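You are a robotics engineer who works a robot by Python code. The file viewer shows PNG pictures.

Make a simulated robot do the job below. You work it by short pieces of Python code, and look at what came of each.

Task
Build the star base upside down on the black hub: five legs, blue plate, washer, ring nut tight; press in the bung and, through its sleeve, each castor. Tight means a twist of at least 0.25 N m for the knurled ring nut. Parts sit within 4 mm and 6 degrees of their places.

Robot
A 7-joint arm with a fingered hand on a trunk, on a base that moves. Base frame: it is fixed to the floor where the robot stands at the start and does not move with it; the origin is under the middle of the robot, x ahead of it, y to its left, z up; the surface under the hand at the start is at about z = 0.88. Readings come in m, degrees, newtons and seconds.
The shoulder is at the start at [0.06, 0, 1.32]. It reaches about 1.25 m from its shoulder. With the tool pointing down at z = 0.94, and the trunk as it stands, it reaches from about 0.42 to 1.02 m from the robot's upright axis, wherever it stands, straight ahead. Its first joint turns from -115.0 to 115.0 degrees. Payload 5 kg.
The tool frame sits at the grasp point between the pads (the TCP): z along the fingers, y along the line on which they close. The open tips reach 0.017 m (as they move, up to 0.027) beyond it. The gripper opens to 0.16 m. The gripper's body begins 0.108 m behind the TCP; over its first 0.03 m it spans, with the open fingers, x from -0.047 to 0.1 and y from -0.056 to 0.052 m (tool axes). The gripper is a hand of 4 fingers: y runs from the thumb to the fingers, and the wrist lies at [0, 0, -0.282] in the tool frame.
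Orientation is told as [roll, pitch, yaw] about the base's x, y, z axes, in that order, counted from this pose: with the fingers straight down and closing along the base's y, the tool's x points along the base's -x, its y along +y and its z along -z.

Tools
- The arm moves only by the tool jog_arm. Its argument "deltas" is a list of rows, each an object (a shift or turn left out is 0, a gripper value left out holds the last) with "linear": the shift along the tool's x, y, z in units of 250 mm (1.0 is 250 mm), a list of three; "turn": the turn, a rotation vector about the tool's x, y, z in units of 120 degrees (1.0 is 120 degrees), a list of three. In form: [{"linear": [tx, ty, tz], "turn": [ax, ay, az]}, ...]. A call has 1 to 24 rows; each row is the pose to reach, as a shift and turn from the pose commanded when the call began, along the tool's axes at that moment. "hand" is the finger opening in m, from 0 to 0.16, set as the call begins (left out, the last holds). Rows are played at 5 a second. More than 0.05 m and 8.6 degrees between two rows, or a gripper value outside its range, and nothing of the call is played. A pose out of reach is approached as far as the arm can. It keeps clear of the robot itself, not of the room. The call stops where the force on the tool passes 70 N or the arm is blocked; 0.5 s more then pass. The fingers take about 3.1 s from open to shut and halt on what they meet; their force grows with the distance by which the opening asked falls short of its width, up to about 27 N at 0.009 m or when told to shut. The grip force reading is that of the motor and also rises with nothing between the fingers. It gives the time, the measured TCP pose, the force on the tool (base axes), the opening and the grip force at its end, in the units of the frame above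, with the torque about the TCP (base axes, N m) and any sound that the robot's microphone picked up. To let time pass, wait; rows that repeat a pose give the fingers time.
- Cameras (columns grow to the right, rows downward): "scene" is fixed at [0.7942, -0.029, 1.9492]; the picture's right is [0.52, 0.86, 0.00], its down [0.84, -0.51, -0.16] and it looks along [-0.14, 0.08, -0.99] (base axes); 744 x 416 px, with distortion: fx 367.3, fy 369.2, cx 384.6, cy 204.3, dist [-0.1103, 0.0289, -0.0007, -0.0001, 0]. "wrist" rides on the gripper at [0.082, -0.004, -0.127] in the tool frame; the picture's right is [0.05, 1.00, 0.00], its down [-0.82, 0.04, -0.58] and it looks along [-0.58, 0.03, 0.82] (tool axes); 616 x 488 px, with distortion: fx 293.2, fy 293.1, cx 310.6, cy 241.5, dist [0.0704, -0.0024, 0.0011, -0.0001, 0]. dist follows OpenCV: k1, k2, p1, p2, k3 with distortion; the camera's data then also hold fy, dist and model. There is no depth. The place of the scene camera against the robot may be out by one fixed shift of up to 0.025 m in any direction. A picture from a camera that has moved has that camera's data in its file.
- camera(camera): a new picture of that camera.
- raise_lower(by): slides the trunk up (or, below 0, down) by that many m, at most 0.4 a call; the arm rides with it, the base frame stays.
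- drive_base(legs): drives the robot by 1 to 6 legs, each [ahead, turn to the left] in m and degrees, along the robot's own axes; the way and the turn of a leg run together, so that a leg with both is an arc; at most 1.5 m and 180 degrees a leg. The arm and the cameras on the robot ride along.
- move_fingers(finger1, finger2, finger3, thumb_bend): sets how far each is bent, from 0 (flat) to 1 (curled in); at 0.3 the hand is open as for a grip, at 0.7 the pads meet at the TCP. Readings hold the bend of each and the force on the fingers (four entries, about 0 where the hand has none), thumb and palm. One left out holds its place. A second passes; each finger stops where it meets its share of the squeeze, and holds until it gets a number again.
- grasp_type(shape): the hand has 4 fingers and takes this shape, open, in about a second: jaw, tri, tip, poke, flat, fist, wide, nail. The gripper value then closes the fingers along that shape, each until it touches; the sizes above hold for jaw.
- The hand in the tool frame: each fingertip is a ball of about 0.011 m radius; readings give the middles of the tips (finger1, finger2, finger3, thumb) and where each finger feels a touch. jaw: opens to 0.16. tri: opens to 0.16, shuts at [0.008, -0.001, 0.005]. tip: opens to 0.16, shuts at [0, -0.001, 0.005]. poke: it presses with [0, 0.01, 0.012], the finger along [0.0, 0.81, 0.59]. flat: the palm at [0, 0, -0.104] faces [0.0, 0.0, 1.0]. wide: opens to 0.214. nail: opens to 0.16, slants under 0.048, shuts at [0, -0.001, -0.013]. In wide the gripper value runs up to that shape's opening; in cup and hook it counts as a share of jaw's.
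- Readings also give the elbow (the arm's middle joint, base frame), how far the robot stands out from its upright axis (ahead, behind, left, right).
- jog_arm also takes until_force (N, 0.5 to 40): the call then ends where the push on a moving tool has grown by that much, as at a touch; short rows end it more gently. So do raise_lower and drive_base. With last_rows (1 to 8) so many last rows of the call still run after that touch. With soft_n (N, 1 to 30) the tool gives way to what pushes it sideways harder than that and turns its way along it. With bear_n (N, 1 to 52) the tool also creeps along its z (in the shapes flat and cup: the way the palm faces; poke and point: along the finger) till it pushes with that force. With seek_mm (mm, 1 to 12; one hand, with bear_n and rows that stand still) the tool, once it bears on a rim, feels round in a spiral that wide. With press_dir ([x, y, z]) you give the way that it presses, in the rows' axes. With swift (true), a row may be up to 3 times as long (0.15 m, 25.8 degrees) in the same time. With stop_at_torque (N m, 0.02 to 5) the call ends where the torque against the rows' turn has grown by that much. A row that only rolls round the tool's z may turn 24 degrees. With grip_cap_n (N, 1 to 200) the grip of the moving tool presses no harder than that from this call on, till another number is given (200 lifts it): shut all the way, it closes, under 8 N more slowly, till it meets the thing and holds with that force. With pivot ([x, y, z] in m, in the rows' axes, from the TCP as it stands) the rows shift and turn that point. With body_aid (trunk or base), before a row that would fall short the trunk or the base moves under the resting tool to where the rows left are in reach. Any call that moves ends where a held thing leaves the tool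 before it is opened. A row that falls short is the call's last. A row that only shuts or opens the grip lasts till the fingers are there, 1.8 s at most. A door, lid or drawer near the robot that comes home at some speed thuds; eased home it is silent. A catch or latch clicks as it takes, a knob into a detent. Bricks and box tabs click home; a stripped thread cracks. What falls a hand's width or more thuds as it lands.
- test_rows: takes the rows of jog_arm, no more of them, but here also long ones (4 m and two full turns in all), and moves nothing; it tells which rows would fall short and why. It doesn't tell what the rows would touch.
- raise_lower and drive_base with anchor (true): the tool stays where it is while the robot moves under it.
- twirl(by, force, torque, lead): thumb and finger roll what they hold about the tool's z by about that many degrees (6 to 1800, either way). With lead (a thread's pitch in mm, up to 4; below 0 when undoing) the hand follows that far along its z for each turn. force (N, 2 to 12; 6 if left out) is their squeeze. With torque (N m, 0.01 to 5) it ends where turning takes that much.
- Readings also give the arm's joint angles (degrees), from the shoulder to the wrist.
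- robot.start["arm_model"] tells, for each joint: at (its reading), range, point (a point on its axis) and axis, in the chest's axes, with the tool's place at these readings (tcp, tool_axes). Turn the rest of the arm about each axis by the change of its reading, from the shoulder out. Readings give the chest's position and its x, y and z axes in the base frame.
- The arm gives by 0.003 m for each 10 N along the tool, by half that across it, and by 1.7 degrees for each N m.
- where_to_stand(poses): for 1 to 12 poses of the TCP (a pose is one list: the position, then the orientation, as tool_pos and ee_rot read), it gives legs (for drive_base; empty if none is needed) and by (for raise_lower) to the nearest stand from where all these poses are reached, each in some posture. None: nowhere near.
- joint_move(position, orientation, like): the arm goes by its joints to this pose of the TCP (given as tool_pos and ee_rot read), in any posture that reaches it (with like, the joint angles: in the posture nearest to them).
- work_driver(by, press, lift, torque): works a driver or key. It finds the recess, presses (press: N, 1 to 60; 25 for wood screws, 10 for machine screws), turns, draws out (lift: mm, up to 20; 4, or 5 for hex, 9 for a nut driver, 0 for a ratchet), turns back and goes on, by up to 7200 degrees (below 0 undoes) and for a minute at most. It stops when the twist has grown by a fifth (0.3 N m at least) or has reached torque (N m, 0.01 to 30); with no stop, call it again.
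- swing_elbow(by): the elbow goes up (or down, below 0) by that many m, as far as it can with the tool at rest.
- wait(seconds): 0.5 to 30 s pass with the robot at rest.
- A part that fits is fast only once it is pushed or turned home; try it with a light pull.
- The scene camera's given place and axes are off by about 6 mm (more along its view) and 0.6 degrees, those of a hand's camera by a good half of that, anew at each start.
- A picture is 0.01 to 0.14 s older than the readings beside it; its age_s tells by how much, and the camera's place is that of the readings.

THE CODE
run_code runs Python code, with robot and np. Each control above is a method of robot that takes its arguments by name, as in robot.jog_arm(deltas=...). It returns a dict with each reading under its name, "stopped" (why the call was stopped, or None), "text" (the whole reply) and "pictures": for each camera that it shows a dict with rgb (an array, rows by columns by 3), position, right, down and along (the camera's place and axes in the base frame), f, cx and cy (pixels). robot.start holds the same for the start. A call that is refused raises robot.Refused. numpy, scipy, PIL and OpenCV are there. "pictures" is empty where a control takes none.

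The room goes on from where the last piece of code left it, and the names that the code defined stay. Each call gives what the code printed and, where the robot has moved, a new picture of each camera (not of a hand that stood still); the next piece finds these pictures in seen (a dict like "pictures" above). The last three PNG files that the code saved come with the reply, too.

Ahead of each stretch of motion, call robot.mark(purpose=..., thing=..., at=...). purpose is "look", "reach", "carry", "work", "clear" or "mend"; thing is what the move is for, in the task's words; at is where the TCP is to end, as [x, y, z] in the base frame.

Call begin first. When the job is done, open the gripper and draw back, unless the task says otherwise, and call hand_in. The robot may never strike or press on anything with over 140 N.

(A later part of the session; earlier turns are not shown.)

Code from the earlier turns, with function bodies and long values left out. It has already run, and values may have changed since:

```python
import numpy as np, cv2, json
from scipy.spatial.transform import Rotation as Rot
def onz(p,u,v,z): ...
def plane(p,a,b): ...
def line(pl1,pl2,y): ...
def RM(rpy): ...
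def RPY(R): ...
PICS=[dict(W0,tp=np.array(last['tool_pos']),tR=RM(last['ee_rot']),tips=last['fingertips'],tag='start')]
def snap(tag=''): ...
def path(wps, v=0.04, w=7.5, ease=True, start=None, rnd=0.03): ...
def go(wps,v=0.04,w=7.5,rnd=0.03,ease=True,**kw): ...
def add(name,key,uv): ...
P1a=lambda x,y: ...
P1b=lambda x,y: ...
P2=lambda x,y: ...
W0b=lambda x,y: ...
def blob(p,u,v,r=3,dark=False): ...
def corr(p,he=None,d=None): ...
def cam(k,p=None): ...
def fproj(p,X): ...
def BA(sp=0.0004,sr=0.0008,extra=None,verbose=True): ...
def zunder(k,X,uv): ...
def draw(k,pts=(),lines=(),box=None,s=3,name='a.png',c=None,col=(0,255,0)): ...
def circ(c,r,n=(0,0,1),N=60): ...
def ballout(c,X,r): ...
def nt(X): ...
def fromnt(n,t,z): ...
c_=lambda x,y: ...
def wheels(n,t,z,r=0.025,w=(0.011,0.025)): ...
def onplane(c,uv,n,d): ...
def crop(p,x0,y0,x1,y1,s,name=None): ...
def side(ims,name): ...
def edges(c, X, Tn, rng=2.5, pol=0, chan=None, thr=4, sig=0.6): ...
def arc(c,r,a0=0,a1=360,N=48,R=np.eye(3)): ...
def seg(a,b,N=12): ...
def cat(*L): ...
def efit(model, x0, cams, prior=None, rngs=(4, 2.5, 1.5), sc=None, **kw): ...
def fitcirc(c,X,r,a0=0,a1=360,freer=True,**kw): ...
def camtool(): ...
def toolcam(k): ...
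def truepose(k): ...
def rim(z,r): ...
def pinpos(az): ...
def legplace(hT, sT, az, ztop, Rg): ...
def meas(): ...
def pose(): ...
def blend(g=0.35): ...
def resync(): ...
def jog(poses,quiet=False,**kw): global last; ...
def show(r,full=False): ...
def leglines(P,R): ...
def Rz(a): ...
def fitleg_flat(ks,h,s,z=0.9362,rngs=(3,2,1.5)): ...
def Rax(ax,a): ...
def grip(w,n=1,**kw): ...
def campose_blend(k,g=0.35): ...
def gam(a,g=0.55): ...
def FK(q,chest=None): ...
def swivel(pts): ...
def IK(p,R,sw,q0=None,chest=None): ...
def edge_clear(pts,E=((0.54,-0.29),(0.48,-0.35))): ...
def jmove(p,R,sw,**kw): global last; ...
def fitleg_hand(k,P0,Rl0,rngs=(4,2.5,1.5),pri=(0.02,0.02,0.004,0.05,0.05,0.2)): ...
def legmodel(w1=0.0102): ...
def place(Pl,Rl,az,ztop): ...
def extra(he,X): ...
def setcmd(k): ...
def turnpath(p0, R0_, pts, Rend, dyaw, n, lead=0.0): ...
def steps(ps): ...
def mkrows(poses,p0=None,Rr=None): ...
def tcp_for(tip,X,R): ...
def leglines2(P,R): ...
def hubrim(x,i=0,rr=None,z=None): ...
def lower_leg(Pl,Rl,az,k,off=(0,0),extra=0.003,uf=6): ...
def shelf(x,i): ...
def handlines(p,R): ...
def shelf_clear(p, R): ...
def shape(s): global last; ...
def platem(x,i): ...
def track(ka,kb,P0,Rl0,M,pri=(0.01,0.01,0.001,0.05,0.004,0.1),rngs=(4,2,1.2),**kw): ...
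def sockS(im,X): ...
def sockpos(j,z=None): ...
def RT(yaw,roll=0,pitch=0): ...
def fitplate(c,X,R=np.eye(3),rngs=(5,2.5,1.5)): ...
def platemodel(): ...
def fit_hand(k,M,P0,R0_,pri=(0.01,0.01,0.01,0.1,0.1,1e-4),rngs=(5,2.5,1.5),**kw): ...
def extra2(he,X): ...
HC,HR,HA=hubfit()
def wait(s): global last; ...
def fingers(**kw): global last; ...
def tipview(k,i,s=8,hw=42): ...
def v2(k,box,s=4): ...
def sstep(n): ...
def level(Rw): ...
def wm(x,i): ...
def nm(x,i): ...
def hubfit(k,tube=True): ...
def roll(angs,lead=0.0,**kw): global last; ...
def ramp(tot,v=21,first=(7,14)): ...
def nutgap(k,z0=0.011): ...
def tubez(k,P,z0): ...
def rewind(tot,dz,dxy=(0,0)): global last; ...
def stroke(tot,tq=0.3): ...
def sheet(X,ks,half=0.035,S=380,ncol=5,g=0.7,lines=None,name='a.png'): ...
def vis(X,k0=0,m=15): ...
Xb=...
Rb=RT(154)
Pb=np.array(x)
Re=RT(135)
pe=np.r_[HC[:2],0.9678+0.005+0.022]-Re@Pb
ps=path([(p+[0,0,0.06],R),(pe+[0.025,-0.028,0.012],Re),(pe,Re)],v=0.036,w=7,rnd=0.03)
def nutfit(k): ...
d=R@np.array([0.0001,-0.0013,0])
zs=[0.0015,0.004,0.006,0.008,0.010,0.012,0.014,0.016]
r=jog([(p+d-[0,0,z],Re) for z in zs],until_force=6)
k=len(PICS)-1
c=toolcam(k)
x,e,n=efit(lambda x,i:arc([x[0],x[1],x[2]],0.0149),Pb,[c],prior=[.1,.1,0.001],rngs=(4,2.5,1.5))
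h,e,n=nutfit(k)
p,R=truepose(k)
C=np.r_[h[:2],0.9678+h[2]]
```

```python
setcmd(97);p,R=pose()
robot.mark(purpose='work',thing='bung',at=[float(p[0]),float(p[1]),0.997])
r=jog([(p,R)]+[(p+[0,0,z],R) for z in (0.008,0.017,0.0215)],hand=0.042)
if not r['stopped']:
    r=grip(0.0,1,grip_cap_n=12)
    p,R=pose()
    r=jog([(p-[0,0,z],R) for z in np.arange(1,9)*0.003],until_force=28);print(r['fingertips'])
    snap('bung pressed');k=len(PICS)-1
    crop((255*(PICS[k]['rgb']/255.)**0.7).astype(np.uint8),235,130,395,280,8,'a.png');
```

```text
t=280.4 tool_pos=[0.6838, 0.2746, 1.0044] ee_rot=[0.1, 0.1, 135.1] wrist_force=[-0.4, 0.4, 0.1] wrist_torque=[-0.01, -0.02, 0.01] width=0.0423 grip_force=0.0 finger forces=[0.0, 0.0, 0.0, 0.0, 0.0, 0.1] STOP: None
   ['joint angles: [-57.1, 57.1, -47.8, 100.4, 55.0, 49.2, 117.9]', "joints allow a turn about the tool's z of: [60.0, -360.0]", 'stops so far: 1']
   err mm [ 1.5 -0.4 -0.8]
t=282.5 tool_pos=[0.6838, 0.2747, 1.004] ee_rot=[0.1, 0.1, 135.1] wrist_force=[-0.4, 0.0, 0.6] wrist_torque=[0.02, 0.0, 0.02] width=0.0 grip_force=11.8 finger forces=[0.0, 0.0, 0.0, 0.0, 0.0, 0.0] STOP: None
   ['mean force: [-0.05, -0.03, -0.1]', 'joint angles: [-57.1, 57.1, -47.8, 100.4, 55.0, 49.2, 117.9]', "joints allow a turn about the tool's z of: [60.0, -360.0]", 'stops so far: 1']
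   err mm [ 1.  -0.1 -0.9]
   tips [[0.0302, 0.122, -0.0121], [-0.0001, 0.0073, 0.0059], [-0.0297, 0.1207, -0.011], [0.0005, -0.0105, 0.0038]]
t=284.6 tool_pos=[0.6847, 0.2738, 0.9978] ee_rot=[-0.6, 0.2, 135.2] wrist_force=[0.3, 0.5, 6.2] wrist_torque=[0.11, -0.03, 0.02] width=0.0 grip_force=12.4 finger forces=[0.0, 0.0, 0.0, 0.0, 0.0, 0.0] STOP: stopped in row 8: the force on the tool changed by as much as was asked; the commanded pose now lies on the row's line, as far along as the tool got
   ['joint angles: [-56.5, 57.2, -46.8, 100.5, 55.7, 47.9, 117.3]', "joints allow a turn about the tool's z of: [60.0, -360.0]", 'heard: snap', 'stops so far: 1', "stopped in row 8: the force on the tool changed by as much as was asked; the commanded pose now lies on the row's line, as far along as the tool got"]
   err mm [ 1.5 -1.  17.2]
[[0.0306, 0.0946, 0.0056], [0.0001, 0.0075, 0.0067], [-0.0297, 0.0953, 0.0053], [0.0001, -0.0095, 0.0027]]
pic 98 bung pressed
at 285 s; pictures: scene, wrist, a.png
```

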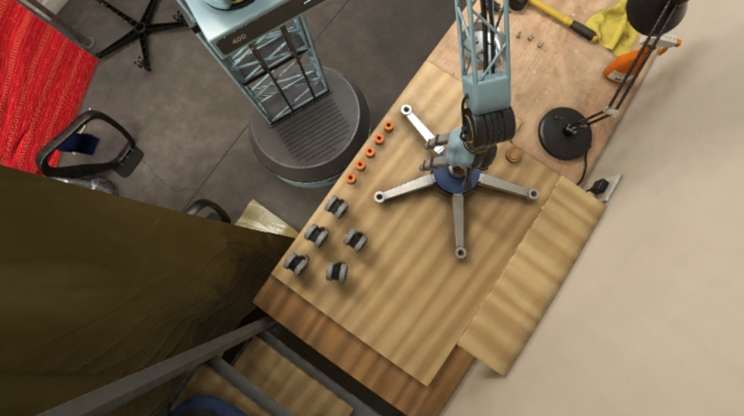

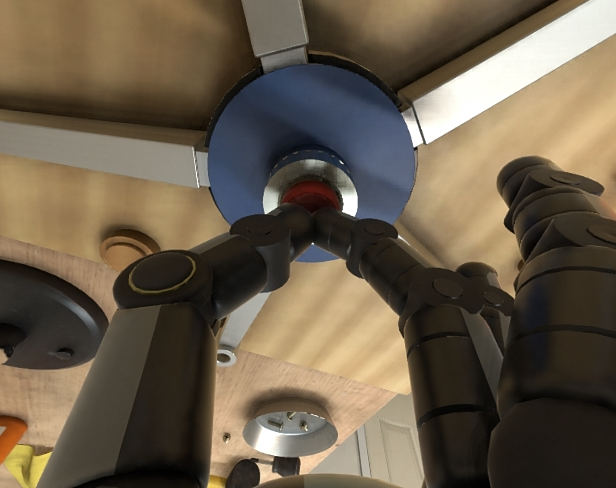

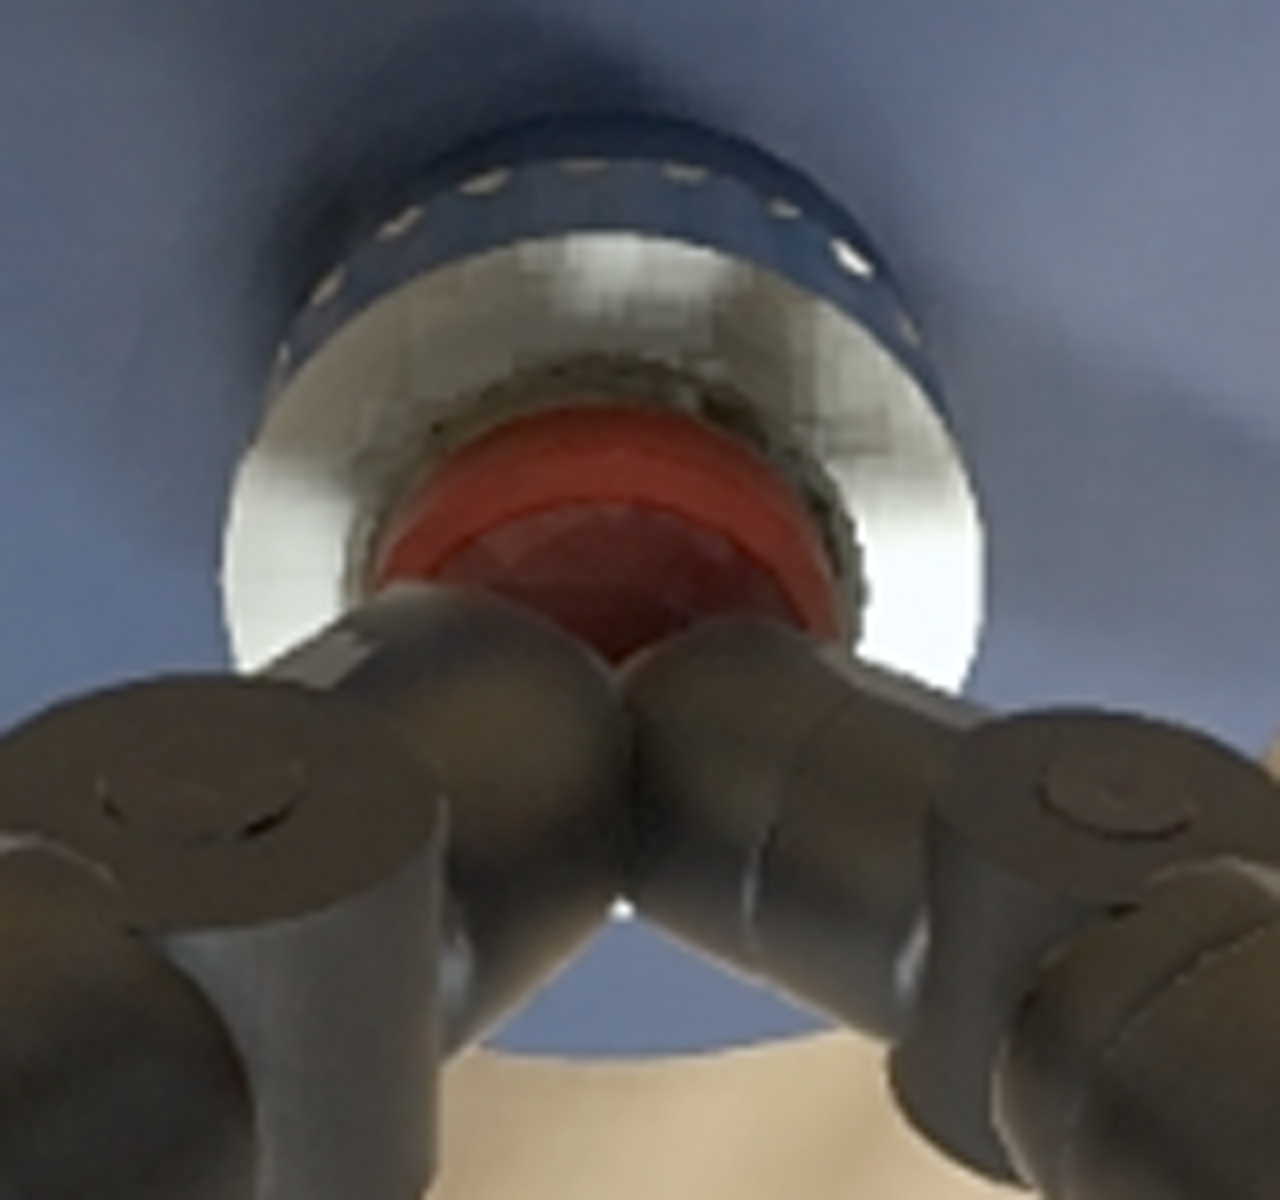

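```python
sc=robot.camera(camera='scene')['pictures']['scene'];cS=cam('S',sc)
uv=[(389,125.5),(379.5,138.5),(370,151.5),(360.5,164.5),(351,178)]
for z in(0.915,0.92,0.925): print(z,nt(onz(cS,*uv[2],z)),nt(onz(cam(68),299,376,z)),nt(onz(cam(79),289,21,z)),nt(onz(cam(62),252,388,z)))
SL=[onz(cS,*u,0.922) for u in uv]
for j in (4,2): print(vis(SL[j],60))
sheet(SL[4]-[0,0,0.012],[62,67,68,71,79,80,92,93,94,cS],half=0.03,lines=[arc(SL[4],0.0135)[0],arc(np.r_[SL[4][:2],0.8925],0.0135)[0]])
```

```text
0.915 [ 0.5011 -0.1127  0.915 ] [ 0.4884 -0.1153  0.915 ] [ 0.5002 -0.1114  0.915 ] [ 0.4909 -0.1053  0.915 ]
0.92 [ 0.5022 -0.1139  0.92  ] [ 0.4968 -0.1135  0.92  ] [ 0.5003 -0.1112  0.92  ] [ 0.4989 -0.1104  0.92  ]
0.925 [ 0.5033 -0.115   0.925 ] [ 0.5051 -0.1117  0.925 ] [ 0.5004 -0.111   0.925 ] [ 0.5069 -0.1155  0.925 ]
[(62, (327, 374), 0.37, 31), (63, (206, 418), 0.36, 23), (64, (187, 458), 0.35, 19), (65, (190, 454), 0.35, 19), (66, (191, 440), 0.35, 20), (67, (303, 389), 0.36, 28), (68, (376, 389), 0.42, 28), (69, (378, 398), 0.41, 29), (70, (388, 435), 0.4, 24), (71, (388, 435), 0.39, 24), (76, (83, 365), 0.4, 28), (77, (61, 392), 0.39, 25), (78, (62, 392), 0.39, 25), (79, (101, 101), 0.19, 57), (80, (30, 133), 0.16, 47), (81, (30, 133), 0.16, 47), (89, (332, 223), 0.29, 36), (92, (359, 421), 0.42, 23), (93, (396, 416), 0.42, 24), (94, (463, 424), 0.43, 22), (95, (490, 473), 0.42, 16)]
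[(62, (253, 388), 0.41, 28), (63, (108, 420), 0.4, 21), (64, (75, 465), 0.39, 17), (65, (81, 459), 0.39, 17), (66, (85, 445), 0.4, 18), (67, (216, 381), 0.37, 28), (68, (301, 375), 0.39, 31), (69, (301, 384), 0.38, 31), (70, (303, 420), 0.37, 26), (71, (302, 421), 0.36, 26), (76, (34, 293), 0.34, 33), (79, (284, 30), 0.16, 86), (80, (275, 42), 0.12, 84), (81, (276, 42), 0.11, 84), (92, (286, 402), 0.38, 26), (93, (319, 402), 0.38, 26), (94, (395, 450), 0.47, 20)]
at 285 s; pictures: a.png
```

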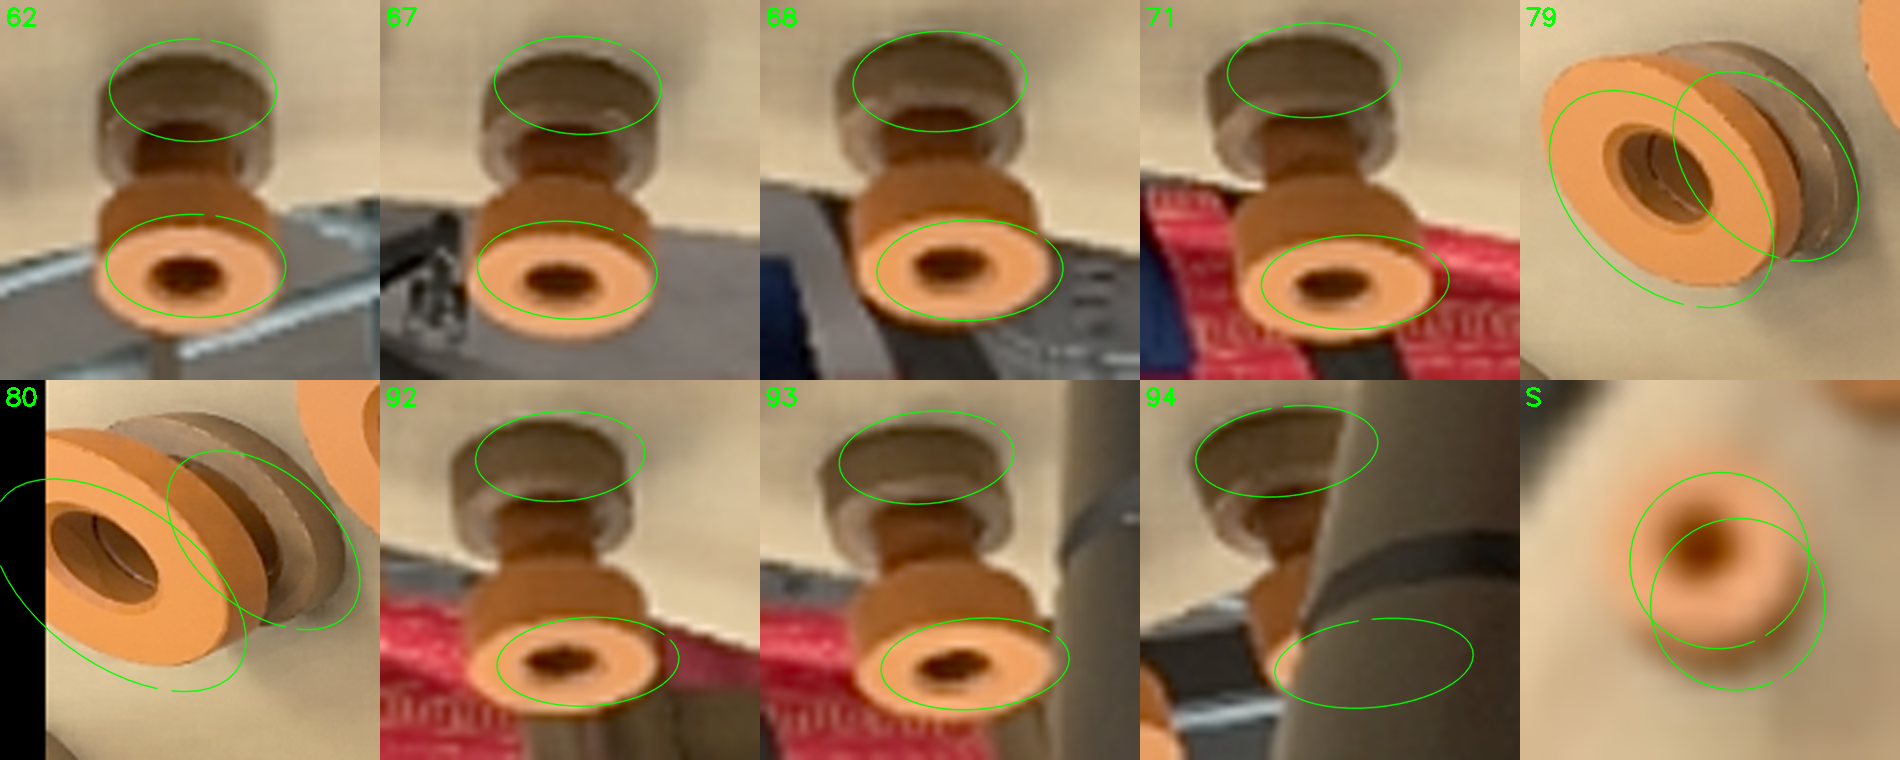

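```python
ks=[62,67,68,71,79,80,93];cams=[cam(i) for i in ks]+[cS]
use={62:[1,2,3,4],67:[2,3,4],68:[0,1,2,3,4],71:[0,1,2,3,4],79:[2,3,4],80:[2,3],93:[0,1,2,3,4]}
U=[use[i] for i in ks]+[[0,1,2,3,4]]
def sm(x,i):
    o=x[13+2*i:15+2*i];L=[]
    for j in U[i]:
        C=[x[2*j]+o[0],x[2*j+1]+o[1],x[10]];L.append(arc(C,x[11],N=28))
        if i in(4,5): L.append(arc(C,x[12],N=16))
    return cat(*L)
x0=np.r_[np.ravel([fromnt(0.5003,-0.0155-0.0475*j,0)[:2] for j in range(5)]),0.922,0.0142,0.0066,np.zeros(16)]
x,e,n=efit(sm,x0,cams,prior=[.1]*13+[0.0012]*16,rngs=(3,2,1.5,1.2));print(x.round(4),e,n)
SL=[np.r_[x[2*j:2*j+2],x[10]] for j in range(5)];print([nt(s) for s in SL]);SR=x[11]
def ln(i):
    ii=ks.index(i) if isinstance(i,int) else 7;C=SL[3]+np.r_[x[13+2*ii:15+2*ii],0]
    return [arc(C,SR)[0],arc(C-[0,0,0.010],SR)[0],arc(C,x[12])[0],arc(np.r_[C[:2],0.8925],0.0135)[0],arc(np.r_[C[:2],0.9005],0.0135)[0],arc(np.r_[C[:2],0.9005],0.0075)[0]]
sheet(SL[3]-[0,0,0.012],ks+[cS],half=0.028,S=470,ncol=4,lines=ln)
```

```text
[ 0.4652  0.1847  0.4842  0.1411  0.5034  0.0975  0.5225  0.0538  0.5417  0.0101  0.9223  0.0138  0.0068 -0.0001  0.0002 -0.0009 -0.0018  0.0018
  0.0008  0.0001 -0.0002 -0.0001 -0.0004 -0.0011  0.0003  0.0002 -0.0002  0.0004  0.0074] 0.1559517493098355 [109, 84, 140, 140, 113, 17, 140, 73]
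[array([ 0.5002, -0.0161,  0.9223]), array([ 0.5004, -0.0637,  0.9223]), array([ 0.5005, -0.1113,  0.9223]), array([ 0.5006, -0.1591,  0.9223]), array([ 0.5008, -0.2068,  0.9223])]
at 285 s; pictures: a.png
```

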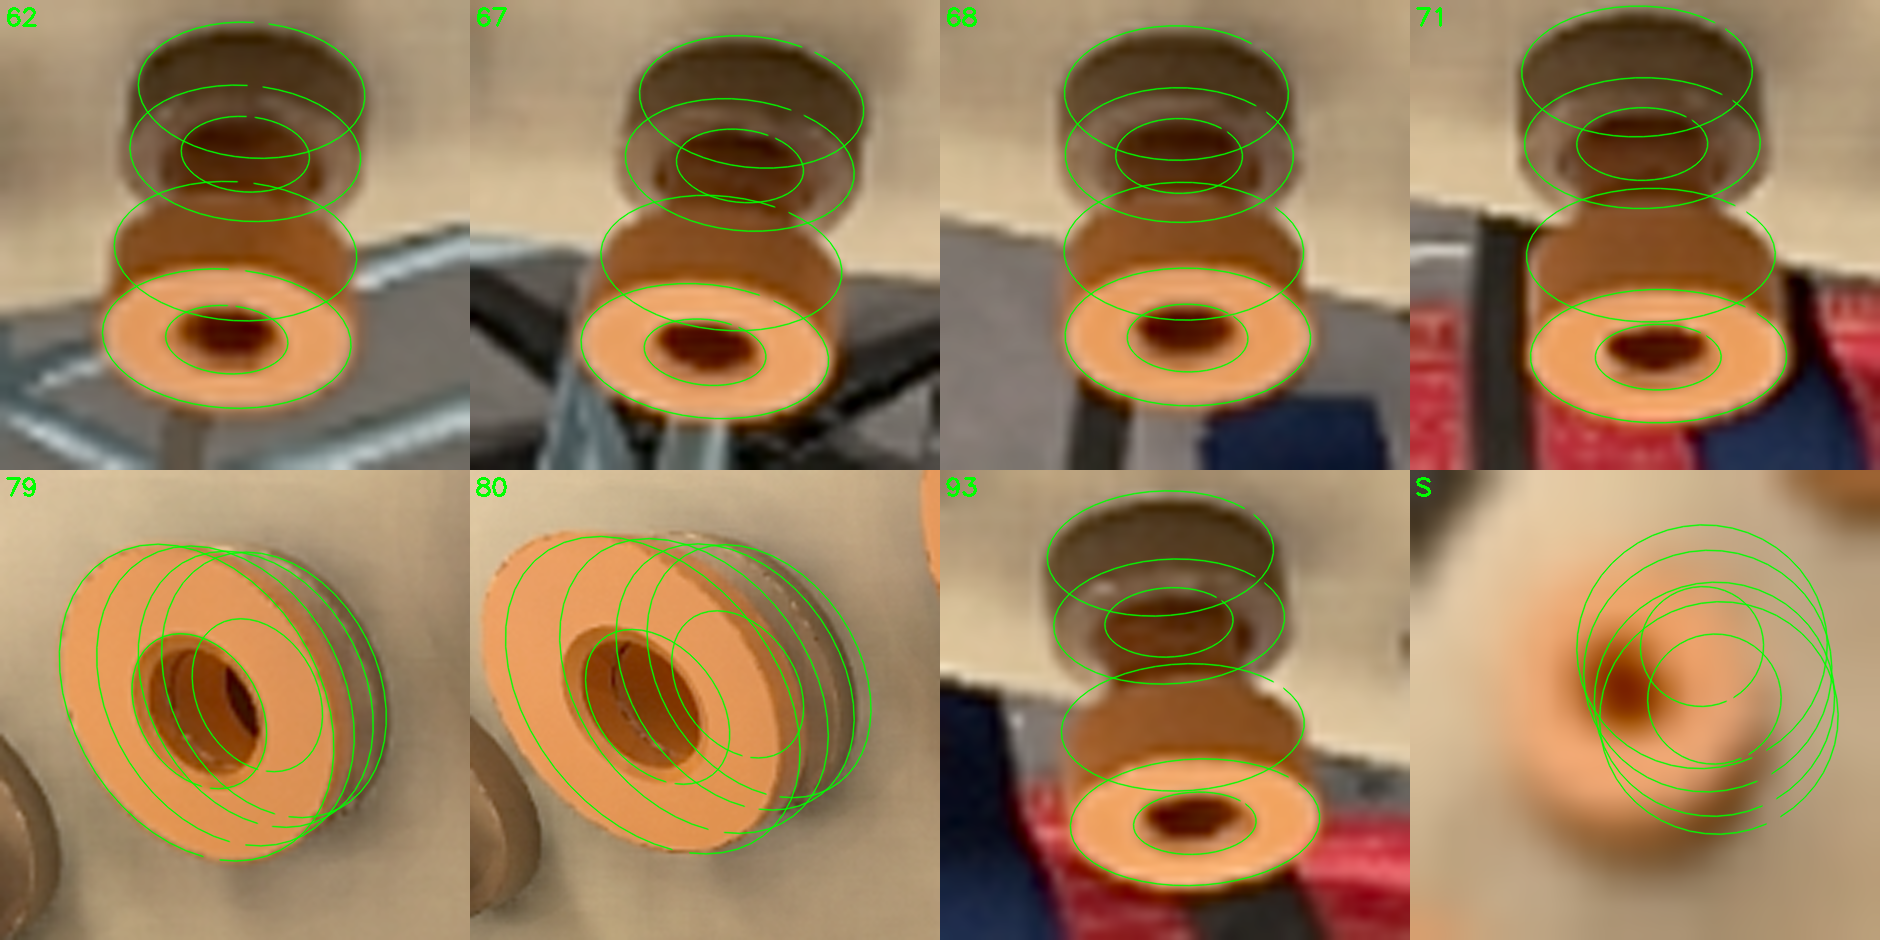

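```python
SL=[np.r_[s[:2],0.9225] for s in SL];RS=RT(113.5)
def slfit(c,X,R=None,free_z=False,rngs=(6,3,1.5)):
    R=np.eye(3) if R is None else R;M=cat(arc([0,0,0],0.0139,N=40),arc([0,0,0],0.0068,N=20))
    def m(x,i): return X+R@x+M[0]@R.T,M[1]@R.T
    x,e,n=efit(m,np.zeros(3),[c],prior=[.1,.1,0.001 if free_z else 1e-6],rngs=rngs);return X+R@x,round(e,2),n
def hover_sl(i,via,R=RS,h=0.036,**kw):
    pe=SL[i]+[0,0,0.001+h]
    ps=path(via+[(pe+[0,0,0.018],R),(pe,R)],v=0.04,w=7.5,rnd=0.03)
    robot.mark(purpose='reach',thing='sleeve',at=[float(a) for a in SL[i]+[0,0,0.001]])
    r=jog(ps,hand=0.044,**kw)
    snap('over sleeve %d'%i);k=len(PICS)-1
    X,e,n=slfit(cam(k),SL[i]);p,Rr=truepose(k);print('sleeve',X.round(4),e,n,'d mm',((X-SL[i])*1000).round(1),'tool',(Rr.T@(X-p)).round(4))
    u=fproj(cam(k),X[None])[0].round().astype(int);draw(k,lines=[arc(X,0.0139)[0],arc(X,0.0068)[0]],box=(u[0]-70,u[1]-50,u[0]+70,u[1]+50),s=6)
    return X,k
resync();p,R=pose()
X,k=hover_sl(0,[(p+[-0.004,-0.002,0.02],R)])
```

```text
t=286.9 tool_pos=[0.4619, 0.185, 0.96] ee_rot=[0.7, 0.3, 113.3] wrist_force=[0.1, 0.1, -0.8] wrist_torque=[0.01, -0.01, 0.0] width=0.0434 grip_force=0.1 finger forces=[0.1, 0.0, 0.1, 0.0, 0.0, 0.0] STOP: None
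   ['joint angles: [-61.8, 47.4, -41.7, 134.4, 77.1, 30.0, 111.8]', "joints allow a turn about the tool's z of: [60.0, -360.0]", 'stops so far: 1']
   err mm [-3.3  0.3  0.5]
pic 99 over sleeve 0
sleeve [0.4642 0.1835 0.9225] 0.22 [55] d mm [-1.  -1.2 -0. ] tool [ 0.0022 -0.0023  0.038 ]
at 287 s; pictures: scene, wrist, a.png
```

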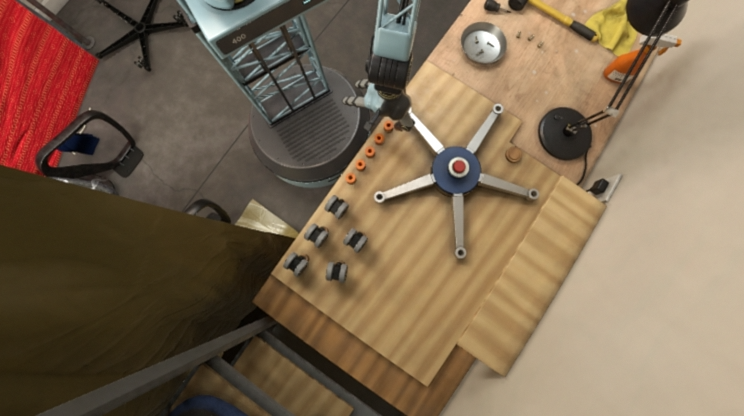

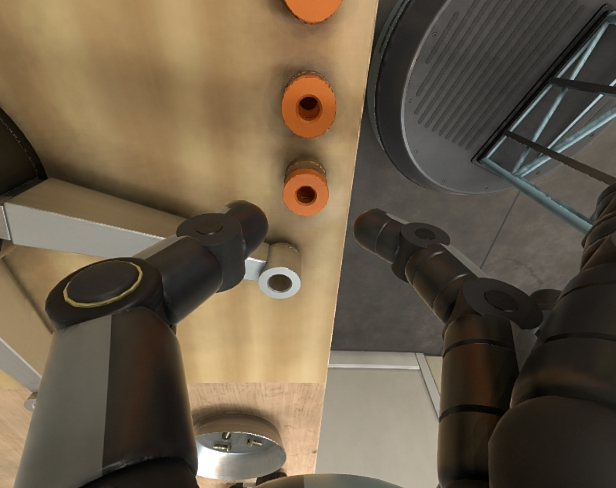

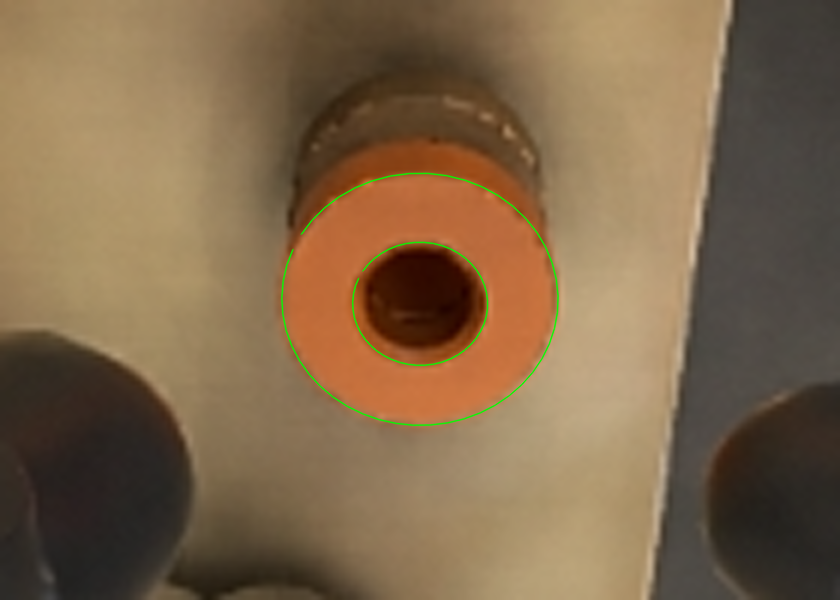

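```python
def grab_sl(X,k,R=RS,Pt=np.array([0,-0.001,0.0008])):
    setcmd(k);p,_=pose();pe=X-R@Pt
    r=jog([(p+(pe-p)*a,R) for a in sstep(4)],quiet=True)
    if r['stopped']: show(r);return None
    r=grip(0.0,2,grip_cap_n=14)
    if r['grip_force']<9: r=wait(0.6)
    snap('sleeve gripped');k=len(PICS)-1
    P,e,n=slfit(toolcam(k),Pt,R.T,free_z=True,rngs=(4,2.5,1.5));print('in hand',(P*1000).round(1),e,n)
    draw(k,lines=[P+arc([0,0,0],0.0139)[0]@R,P+arc([0,0,0],0.0068)[0]@R],box=(240,170,380,280),s=6,c=toolcam(k))
    return P,k
Ps,k=grab_sl(X,k)
```

```text
t=290.0 tool_pos=[0.465, 0.1829, 0.9231] ee_rot=[0.1, -0.1, 113.3] wrist_force=[1.1, 0.7, -0.6] wrist_torque=[-0.01, -0.02, -0.01] width=0.0247 grip_force=6.4 finger forces=[0.0, 11.0, 0.1, 0.1, 11.5, 0.1] STOP: None
   ['mean force: [0.38, 0.06, -0.06]', 'touch: [-, [-0.0015, 0.0159, 0.0043], -, [-0.0015, -0.0132, 0.0043]]', 'joint angles: [-57.9, 50.9, -37.3, 133.5, 86.0, 28.3, 103.4]', "joints allow a turn about the tool's z of: [70.0, -360.0]", 'stops so far: 1']
   err mm [ 1.  -0.1 -0.1]
   tips [[0.03, 0.1066, -0.0027], [0.0002, 0.0219, 0.0063], [-0.0297, 0.1084, -0.002], [-0.0001, -0.0225, 0.0047]]
t=290.6 tool_pos=[0.465, 0.183, 0.9232] ee_rot=[0.1, -0.1, 113.3] wrist_force=[0.7, 0.2, 0.2] wrist_torque=[-0.01, -0.05, -0.02] width=0.0238 grip_force=6.2 finger forces=[0.0, 5.1, 0.1, 0.1, 5.4, 0.0] STOP: None
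   ['mean force: [0.25, 0.12, -0.02]', 'touch: [-, [-0.0019, 0.0152, 0.0069], -, [-0.0021, -0.013, 0.0056]]', 'joint angles: [-57.9, 50.9, -37.3, 133.5, 86.0, 28.3, 103.4]', 'stops so far: 1']
   tips [[0.0303, 0.0962, 0.0034], [0.0008, 0.0234, 0.0062], [-0.0303, 0.0975, 0.0028], [-0.0001, -0.0225, 0.0047]]
pic 100 sleeve gripped
in hand [-3.3  1.9  3.6] 0.37 [50]
at 291 s; pictures: scene, wrist, a.png
```

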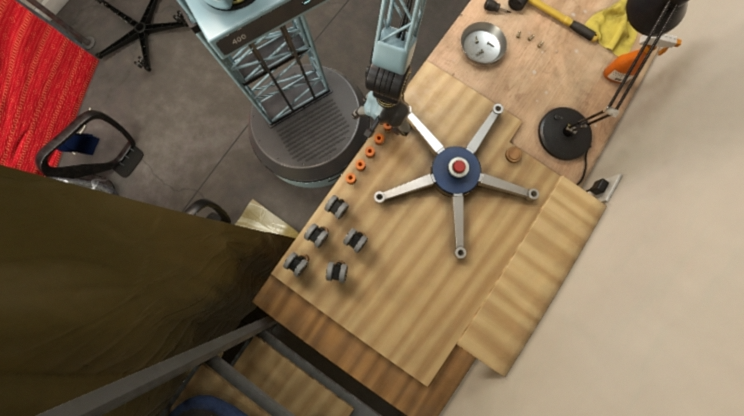

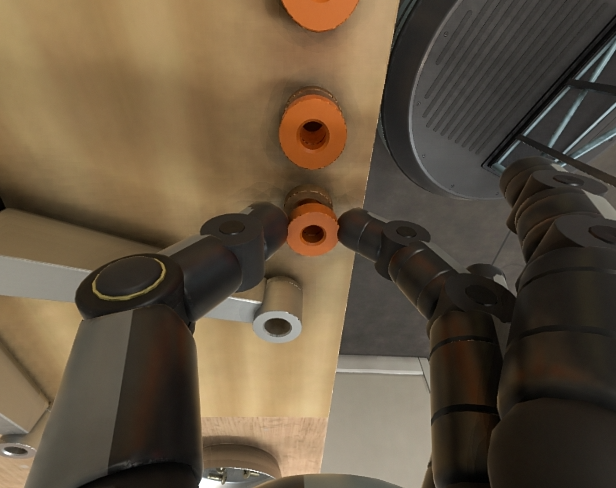

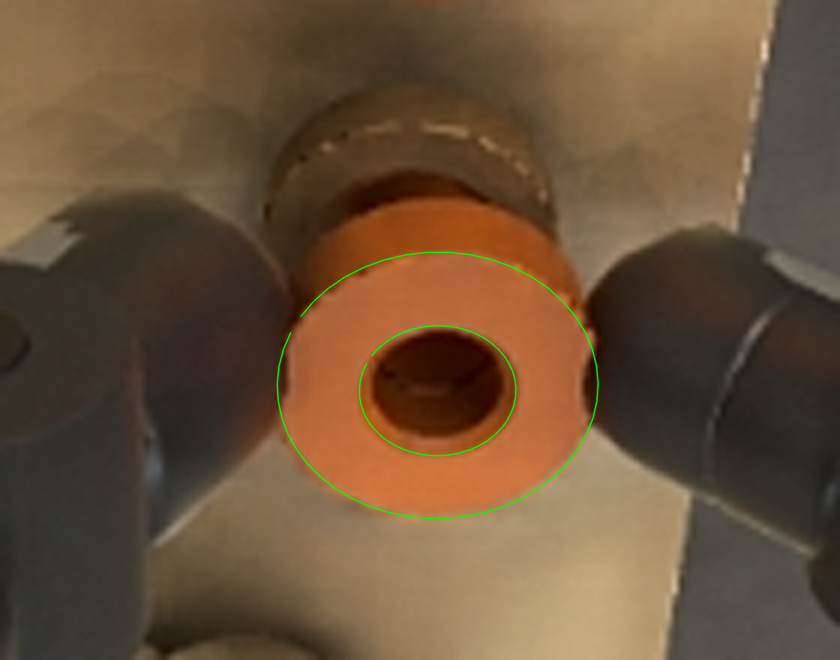

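```python
print(PICS[99]['tips'])
def carry_sl(j,k,Ps,Re,via=(),h=0.007,lift=0.05):
    setcmd(k);p,R=pose();S=np.r_[sockpos(j)[:2],0.926]
    pe=S+[0,0,h+0.030]-Re@Ps
    d=(p-pe)*[1,1,0];d*=min(0.02,np.linalg.norm(d)/2)/np.linalg.norm(d)
    ps=path([(p+[0,0,lift],R)]+list(via)+[(pe+d+[0,0,0.012],Re),(pe,Re)],v=0.036,w=7.5,rnd=0.018)
    robot.mark(purpose='carry',thing='sleeve',at=[float(a) for a in pe-[0,0,h+0.02]])
    print([tuple(float(v) for v in (q-p).round(3)) for q,_ in ps[:3]],len(ps))
    r=jog(ps);print(r['fingertips'])
    snap('sleeve over socket %d'%j);k=len(PICS)-1
    crop((255*(PICS[k]['rgb']/255.)**0.7).astype(np.uint8),250,150,370,270,9,'a.png')
    return k
k=carry_sl(1,k,np.array([0,0,0.002]),RT(113.5))
```

```text
[[0.0295, 0.1259, -0.0146], [-0.0002, 0.0319, 0.0063], [-0.0301, 0.124, -0.0152], [0.0007, -0.0349, 0.0037]]
[(-0.0, -0.0, 0.016), (0.001, 0.001, 0.045), (0.013, 0.031, 0.051)] 12
t=293.5 tool_pos=[0.5917, 0.4886, 0.9654] ee_rot=[0.2, -0.1, 113.3] wrist_force=[0.1, 0.0, 0.1] wrist_torque=[-0.04, 0.02, 0.01] width=0.0256 grip_force=6.6 finger forces=[0.1, 5.2, 0.0, 0.1, 5.3, 0.0] STOP: None
   ['touch: [-, [-0.0018, 0.015, 0.005], -, [-0.0022, -0.0131, 0.0048]]', 'joint angles: [-73.5, 63.3, -47.2, 92.9, 57.5, 51.2, 159.7]', "joints allow a turn about the tool's z of: [20.0, -360.0]", 'stops so far: 1']
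   err mm [1.5 0.2 0.4]
[[0.0299, 0.0948, 0.0048], [0.0008, 0.0234, 0.0062], [-0.029, 0.0946, 0.0052], [-0.0001, -0.0225, 0.0047]]
pic 101 sleeve over socket 1
at 294 s; pictures: scene, wrist, a.png
```

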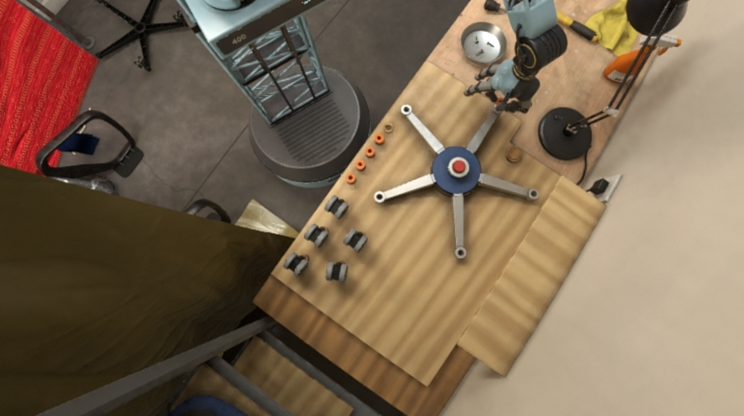

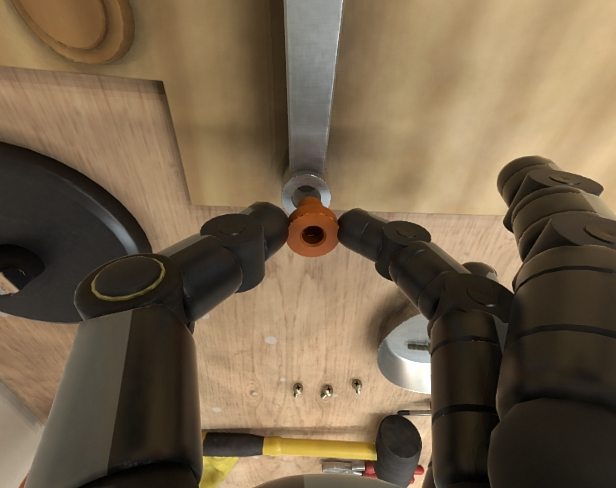

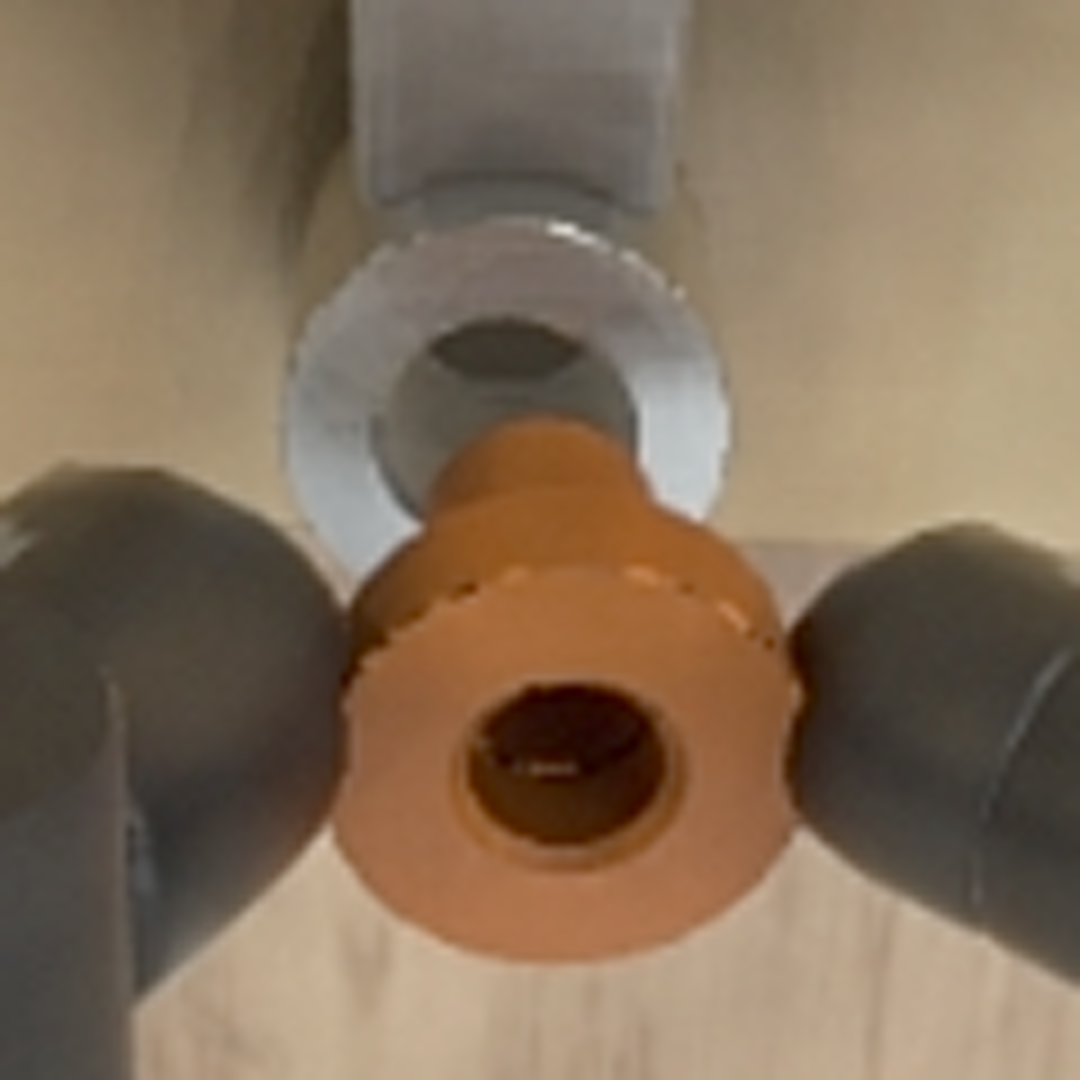

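```python
def sockfit(k,j,z=0.926,rngs=(5,2.5,1.5),near=True):
    c=cam(k);p,R=truepose(k);az=np.degrees(np.arctan2(R[1,0],R[0,0]));S=sockpos(j)
    a=(az-110,az+110) if near else (0,360)
    m=lambda x,i:cat(arc([x[0],x[1],z],0.0152,*a,N=40),arc([x[0],x[1],z],0.0087,*a,N=24))
    x,e,n=efit(m,S[:2],[c],rngs=rngs);return np.r_[x,z],round(e,2),n
S,e,n=sockfit(k,1);p,R=truepose(k);print(S,e,n,sockpos(1),R.T@(S-p))
# sleeve model in own axes: x towards the camera, z down the body
SM=cat(arc([0,0,0],0.0139,110,250,N=24),arc([0,0,0],0.0139,-60,60,N=16),arc([0,0,0],0.0068,N=20),arc([0,0,0.0095],0.0142,-65,65,N=20),arc([0,0,0.0295],0.0066,-60,60,N=14))
def slpose(k,P0,R0=np.eye(3),rngs=(4,2.5,1.5),pri=(0.01,0.01,0.001,0.2,0.2,1e-4)):
    P,Rr=fit_hand(k,SM,P0,R0,pri=pri,rngs=rngs);return P,Rr
def sldraw(k,P,Rr,S=None,name='a.png'):
    p,R=truepose(k);L=[P+arc([0,0,z],r)[0]@Rr.T for z,r in((0,0.0139),(0,0.0068),(0.0095,0.0142),(0.0295,0.0066))]
    if S is not None: L+=[(arc(S,r)[0]-p)@R for r in(0.0152,0.0087)]
    draw(k,lines=L,box=(250,150,370,270),s=9,c=dict(toolcam(k),rgb=(255*(PICS[k]['rgb']/255.)**0.7).astype(np.uint8)),name=name)
for z0 in (0.001,0.003):
    P,Rr=slpose(k,np.array([-0.0025,0.0019,z0]),Rax([0,1,0],4)@Rax([1,0,0],2));print('axis',Rr[:,2],'tip',P+0.03*Rr[:,2])
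sldraw(k,P,Rr,S)
```

```text
[0.5914 0.4891 0.926 ] 0.49 [63] [0.5902 0.4884 0.9258] [ 0.0004 -0.0021  0.0385]
inhand [-2.7  1.8  1.4] d [-0.2 -0.1  0.4] [ 0.8  -0.49 -0.  ] 0.14 [84]
axis [ 0.0612 -0.0488  0.9969] tip [-0.0009  0.0004  0.0313]
inhand [-3.   1.9  1.7] d [-0.5 -0.  -1.3] [ 0.76 -0.36  0.  ] 0.14 [84]
axis [ 0.0634 -0.0482  0.9968] tip [-0.0011  0.0004  0.0316]
at 294 s; pictures: a.png
```

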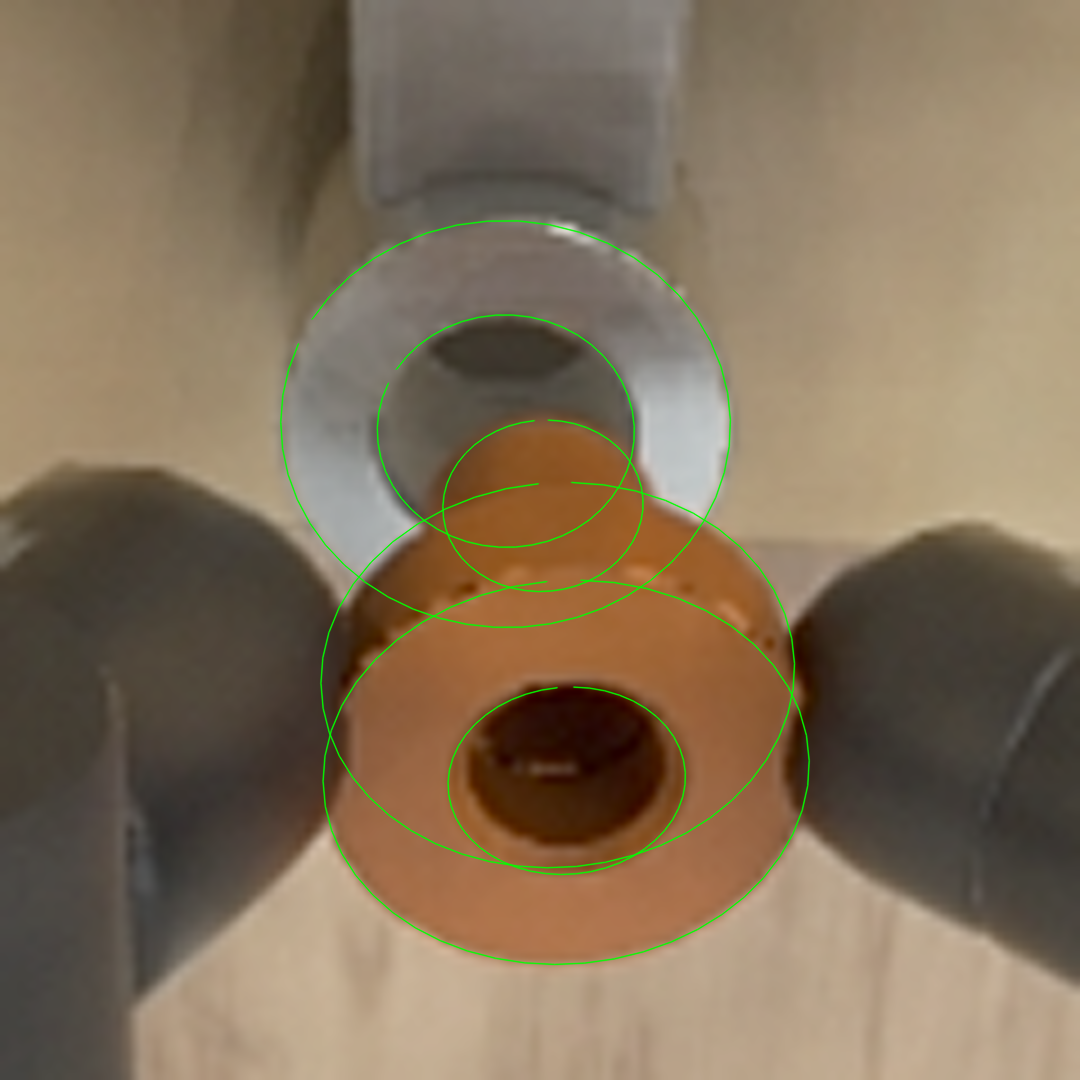

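```python
def insert_sl(k,P,Rr,S,uf=4,over=0.005,gain=1.0):
    setcmd(k);p,R=pose();ax=R@Rr[:,2];a=np.cross(ax,[0,0,-1.]);Rn=Rot.from_rotvec(gain*a/np.linalg.norm(a)*np.arcsin(np.linalg.norm(a))).as_matrix()@R
    tip=P+0.030*Rr[:,2];h0=(p+R@tip)[2]-S[2];print('tip height',h0.round(4))
    hs=[max(h0-0.003,0.002),0.001]+list(np.arange(-0.003,-0.0205-over-0.001,-0.004))
    ps=[(S+[0,0,h]-Rn@tip,Rn) for h in hs]
    robot.mark(purpose='carry',thing='sleeve',at=[float(v) for v in S+[0,0,-0.0205]-Rn@tip])
    r=jog(ps,until_force=uf);print(r['fingertips'])
    snap('sleeve in');k=len(PICS)-1
    P2,R2=slpose(k,P,Rr,pri=(0.01,0.01,0.001,0.03,0.03,1e-4));p,R=truepose(k);print('top world',(p+R@P2).round(4),(R@R2)[:,2])
    crop((255*(PICS[k]['rgb']/255.)**0.7).astype(np.uint8),250,150,370,270,7,'a.png');return k
k=insert_sl(k,P,Rr,S)
```

```text
tip height 0.0068
t=295.7 tool_pos=[0.5954, 0.4863, 0.9364] ee_rot=[2.5, -3.6, 113.3] wrist_force=[-1.4, 0.1, -0.1] wrist_torque=[-0.01, 0.03, 0.0] width=0.0257 grip_force=6.2 finger forces=[0.1, 5.2, 0.0, 0.0, 5.0, 0.0] STOP: None
   ['touch: [-, [-0.0021, 0.0156, 0.0047], -, [-0.0023, -0.0133, 0.0043]]', 'joint angles: [-69.4, 65.3, -44.1, 90.7, 60.1, 52.6, 156.6]', "joints allow a turn about the tool's z of: [20.0, -360.0]", 'stops so far: 1']
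   err mm [ 1.  -0.7  2. ]
[[0.0299, 0.0948, 0.0048], [0.0008, 0.0234, 0.0062], [-0.029, 0.0946, 0.0052], [-0.0001, -0.0225, 0.0047]]
pic 102 sleeve in
inhand [-2.8  2.2  1.7] d [ 0.2  0.3 -0. ] [ 1.35 -3.69  0.  ] 0.2 [80]
top world [0.5914 0.4894 0.9356] [-0.0013  0.0699 -0.9975]
at 296 s; pictures: scene, wrist, a.png
```

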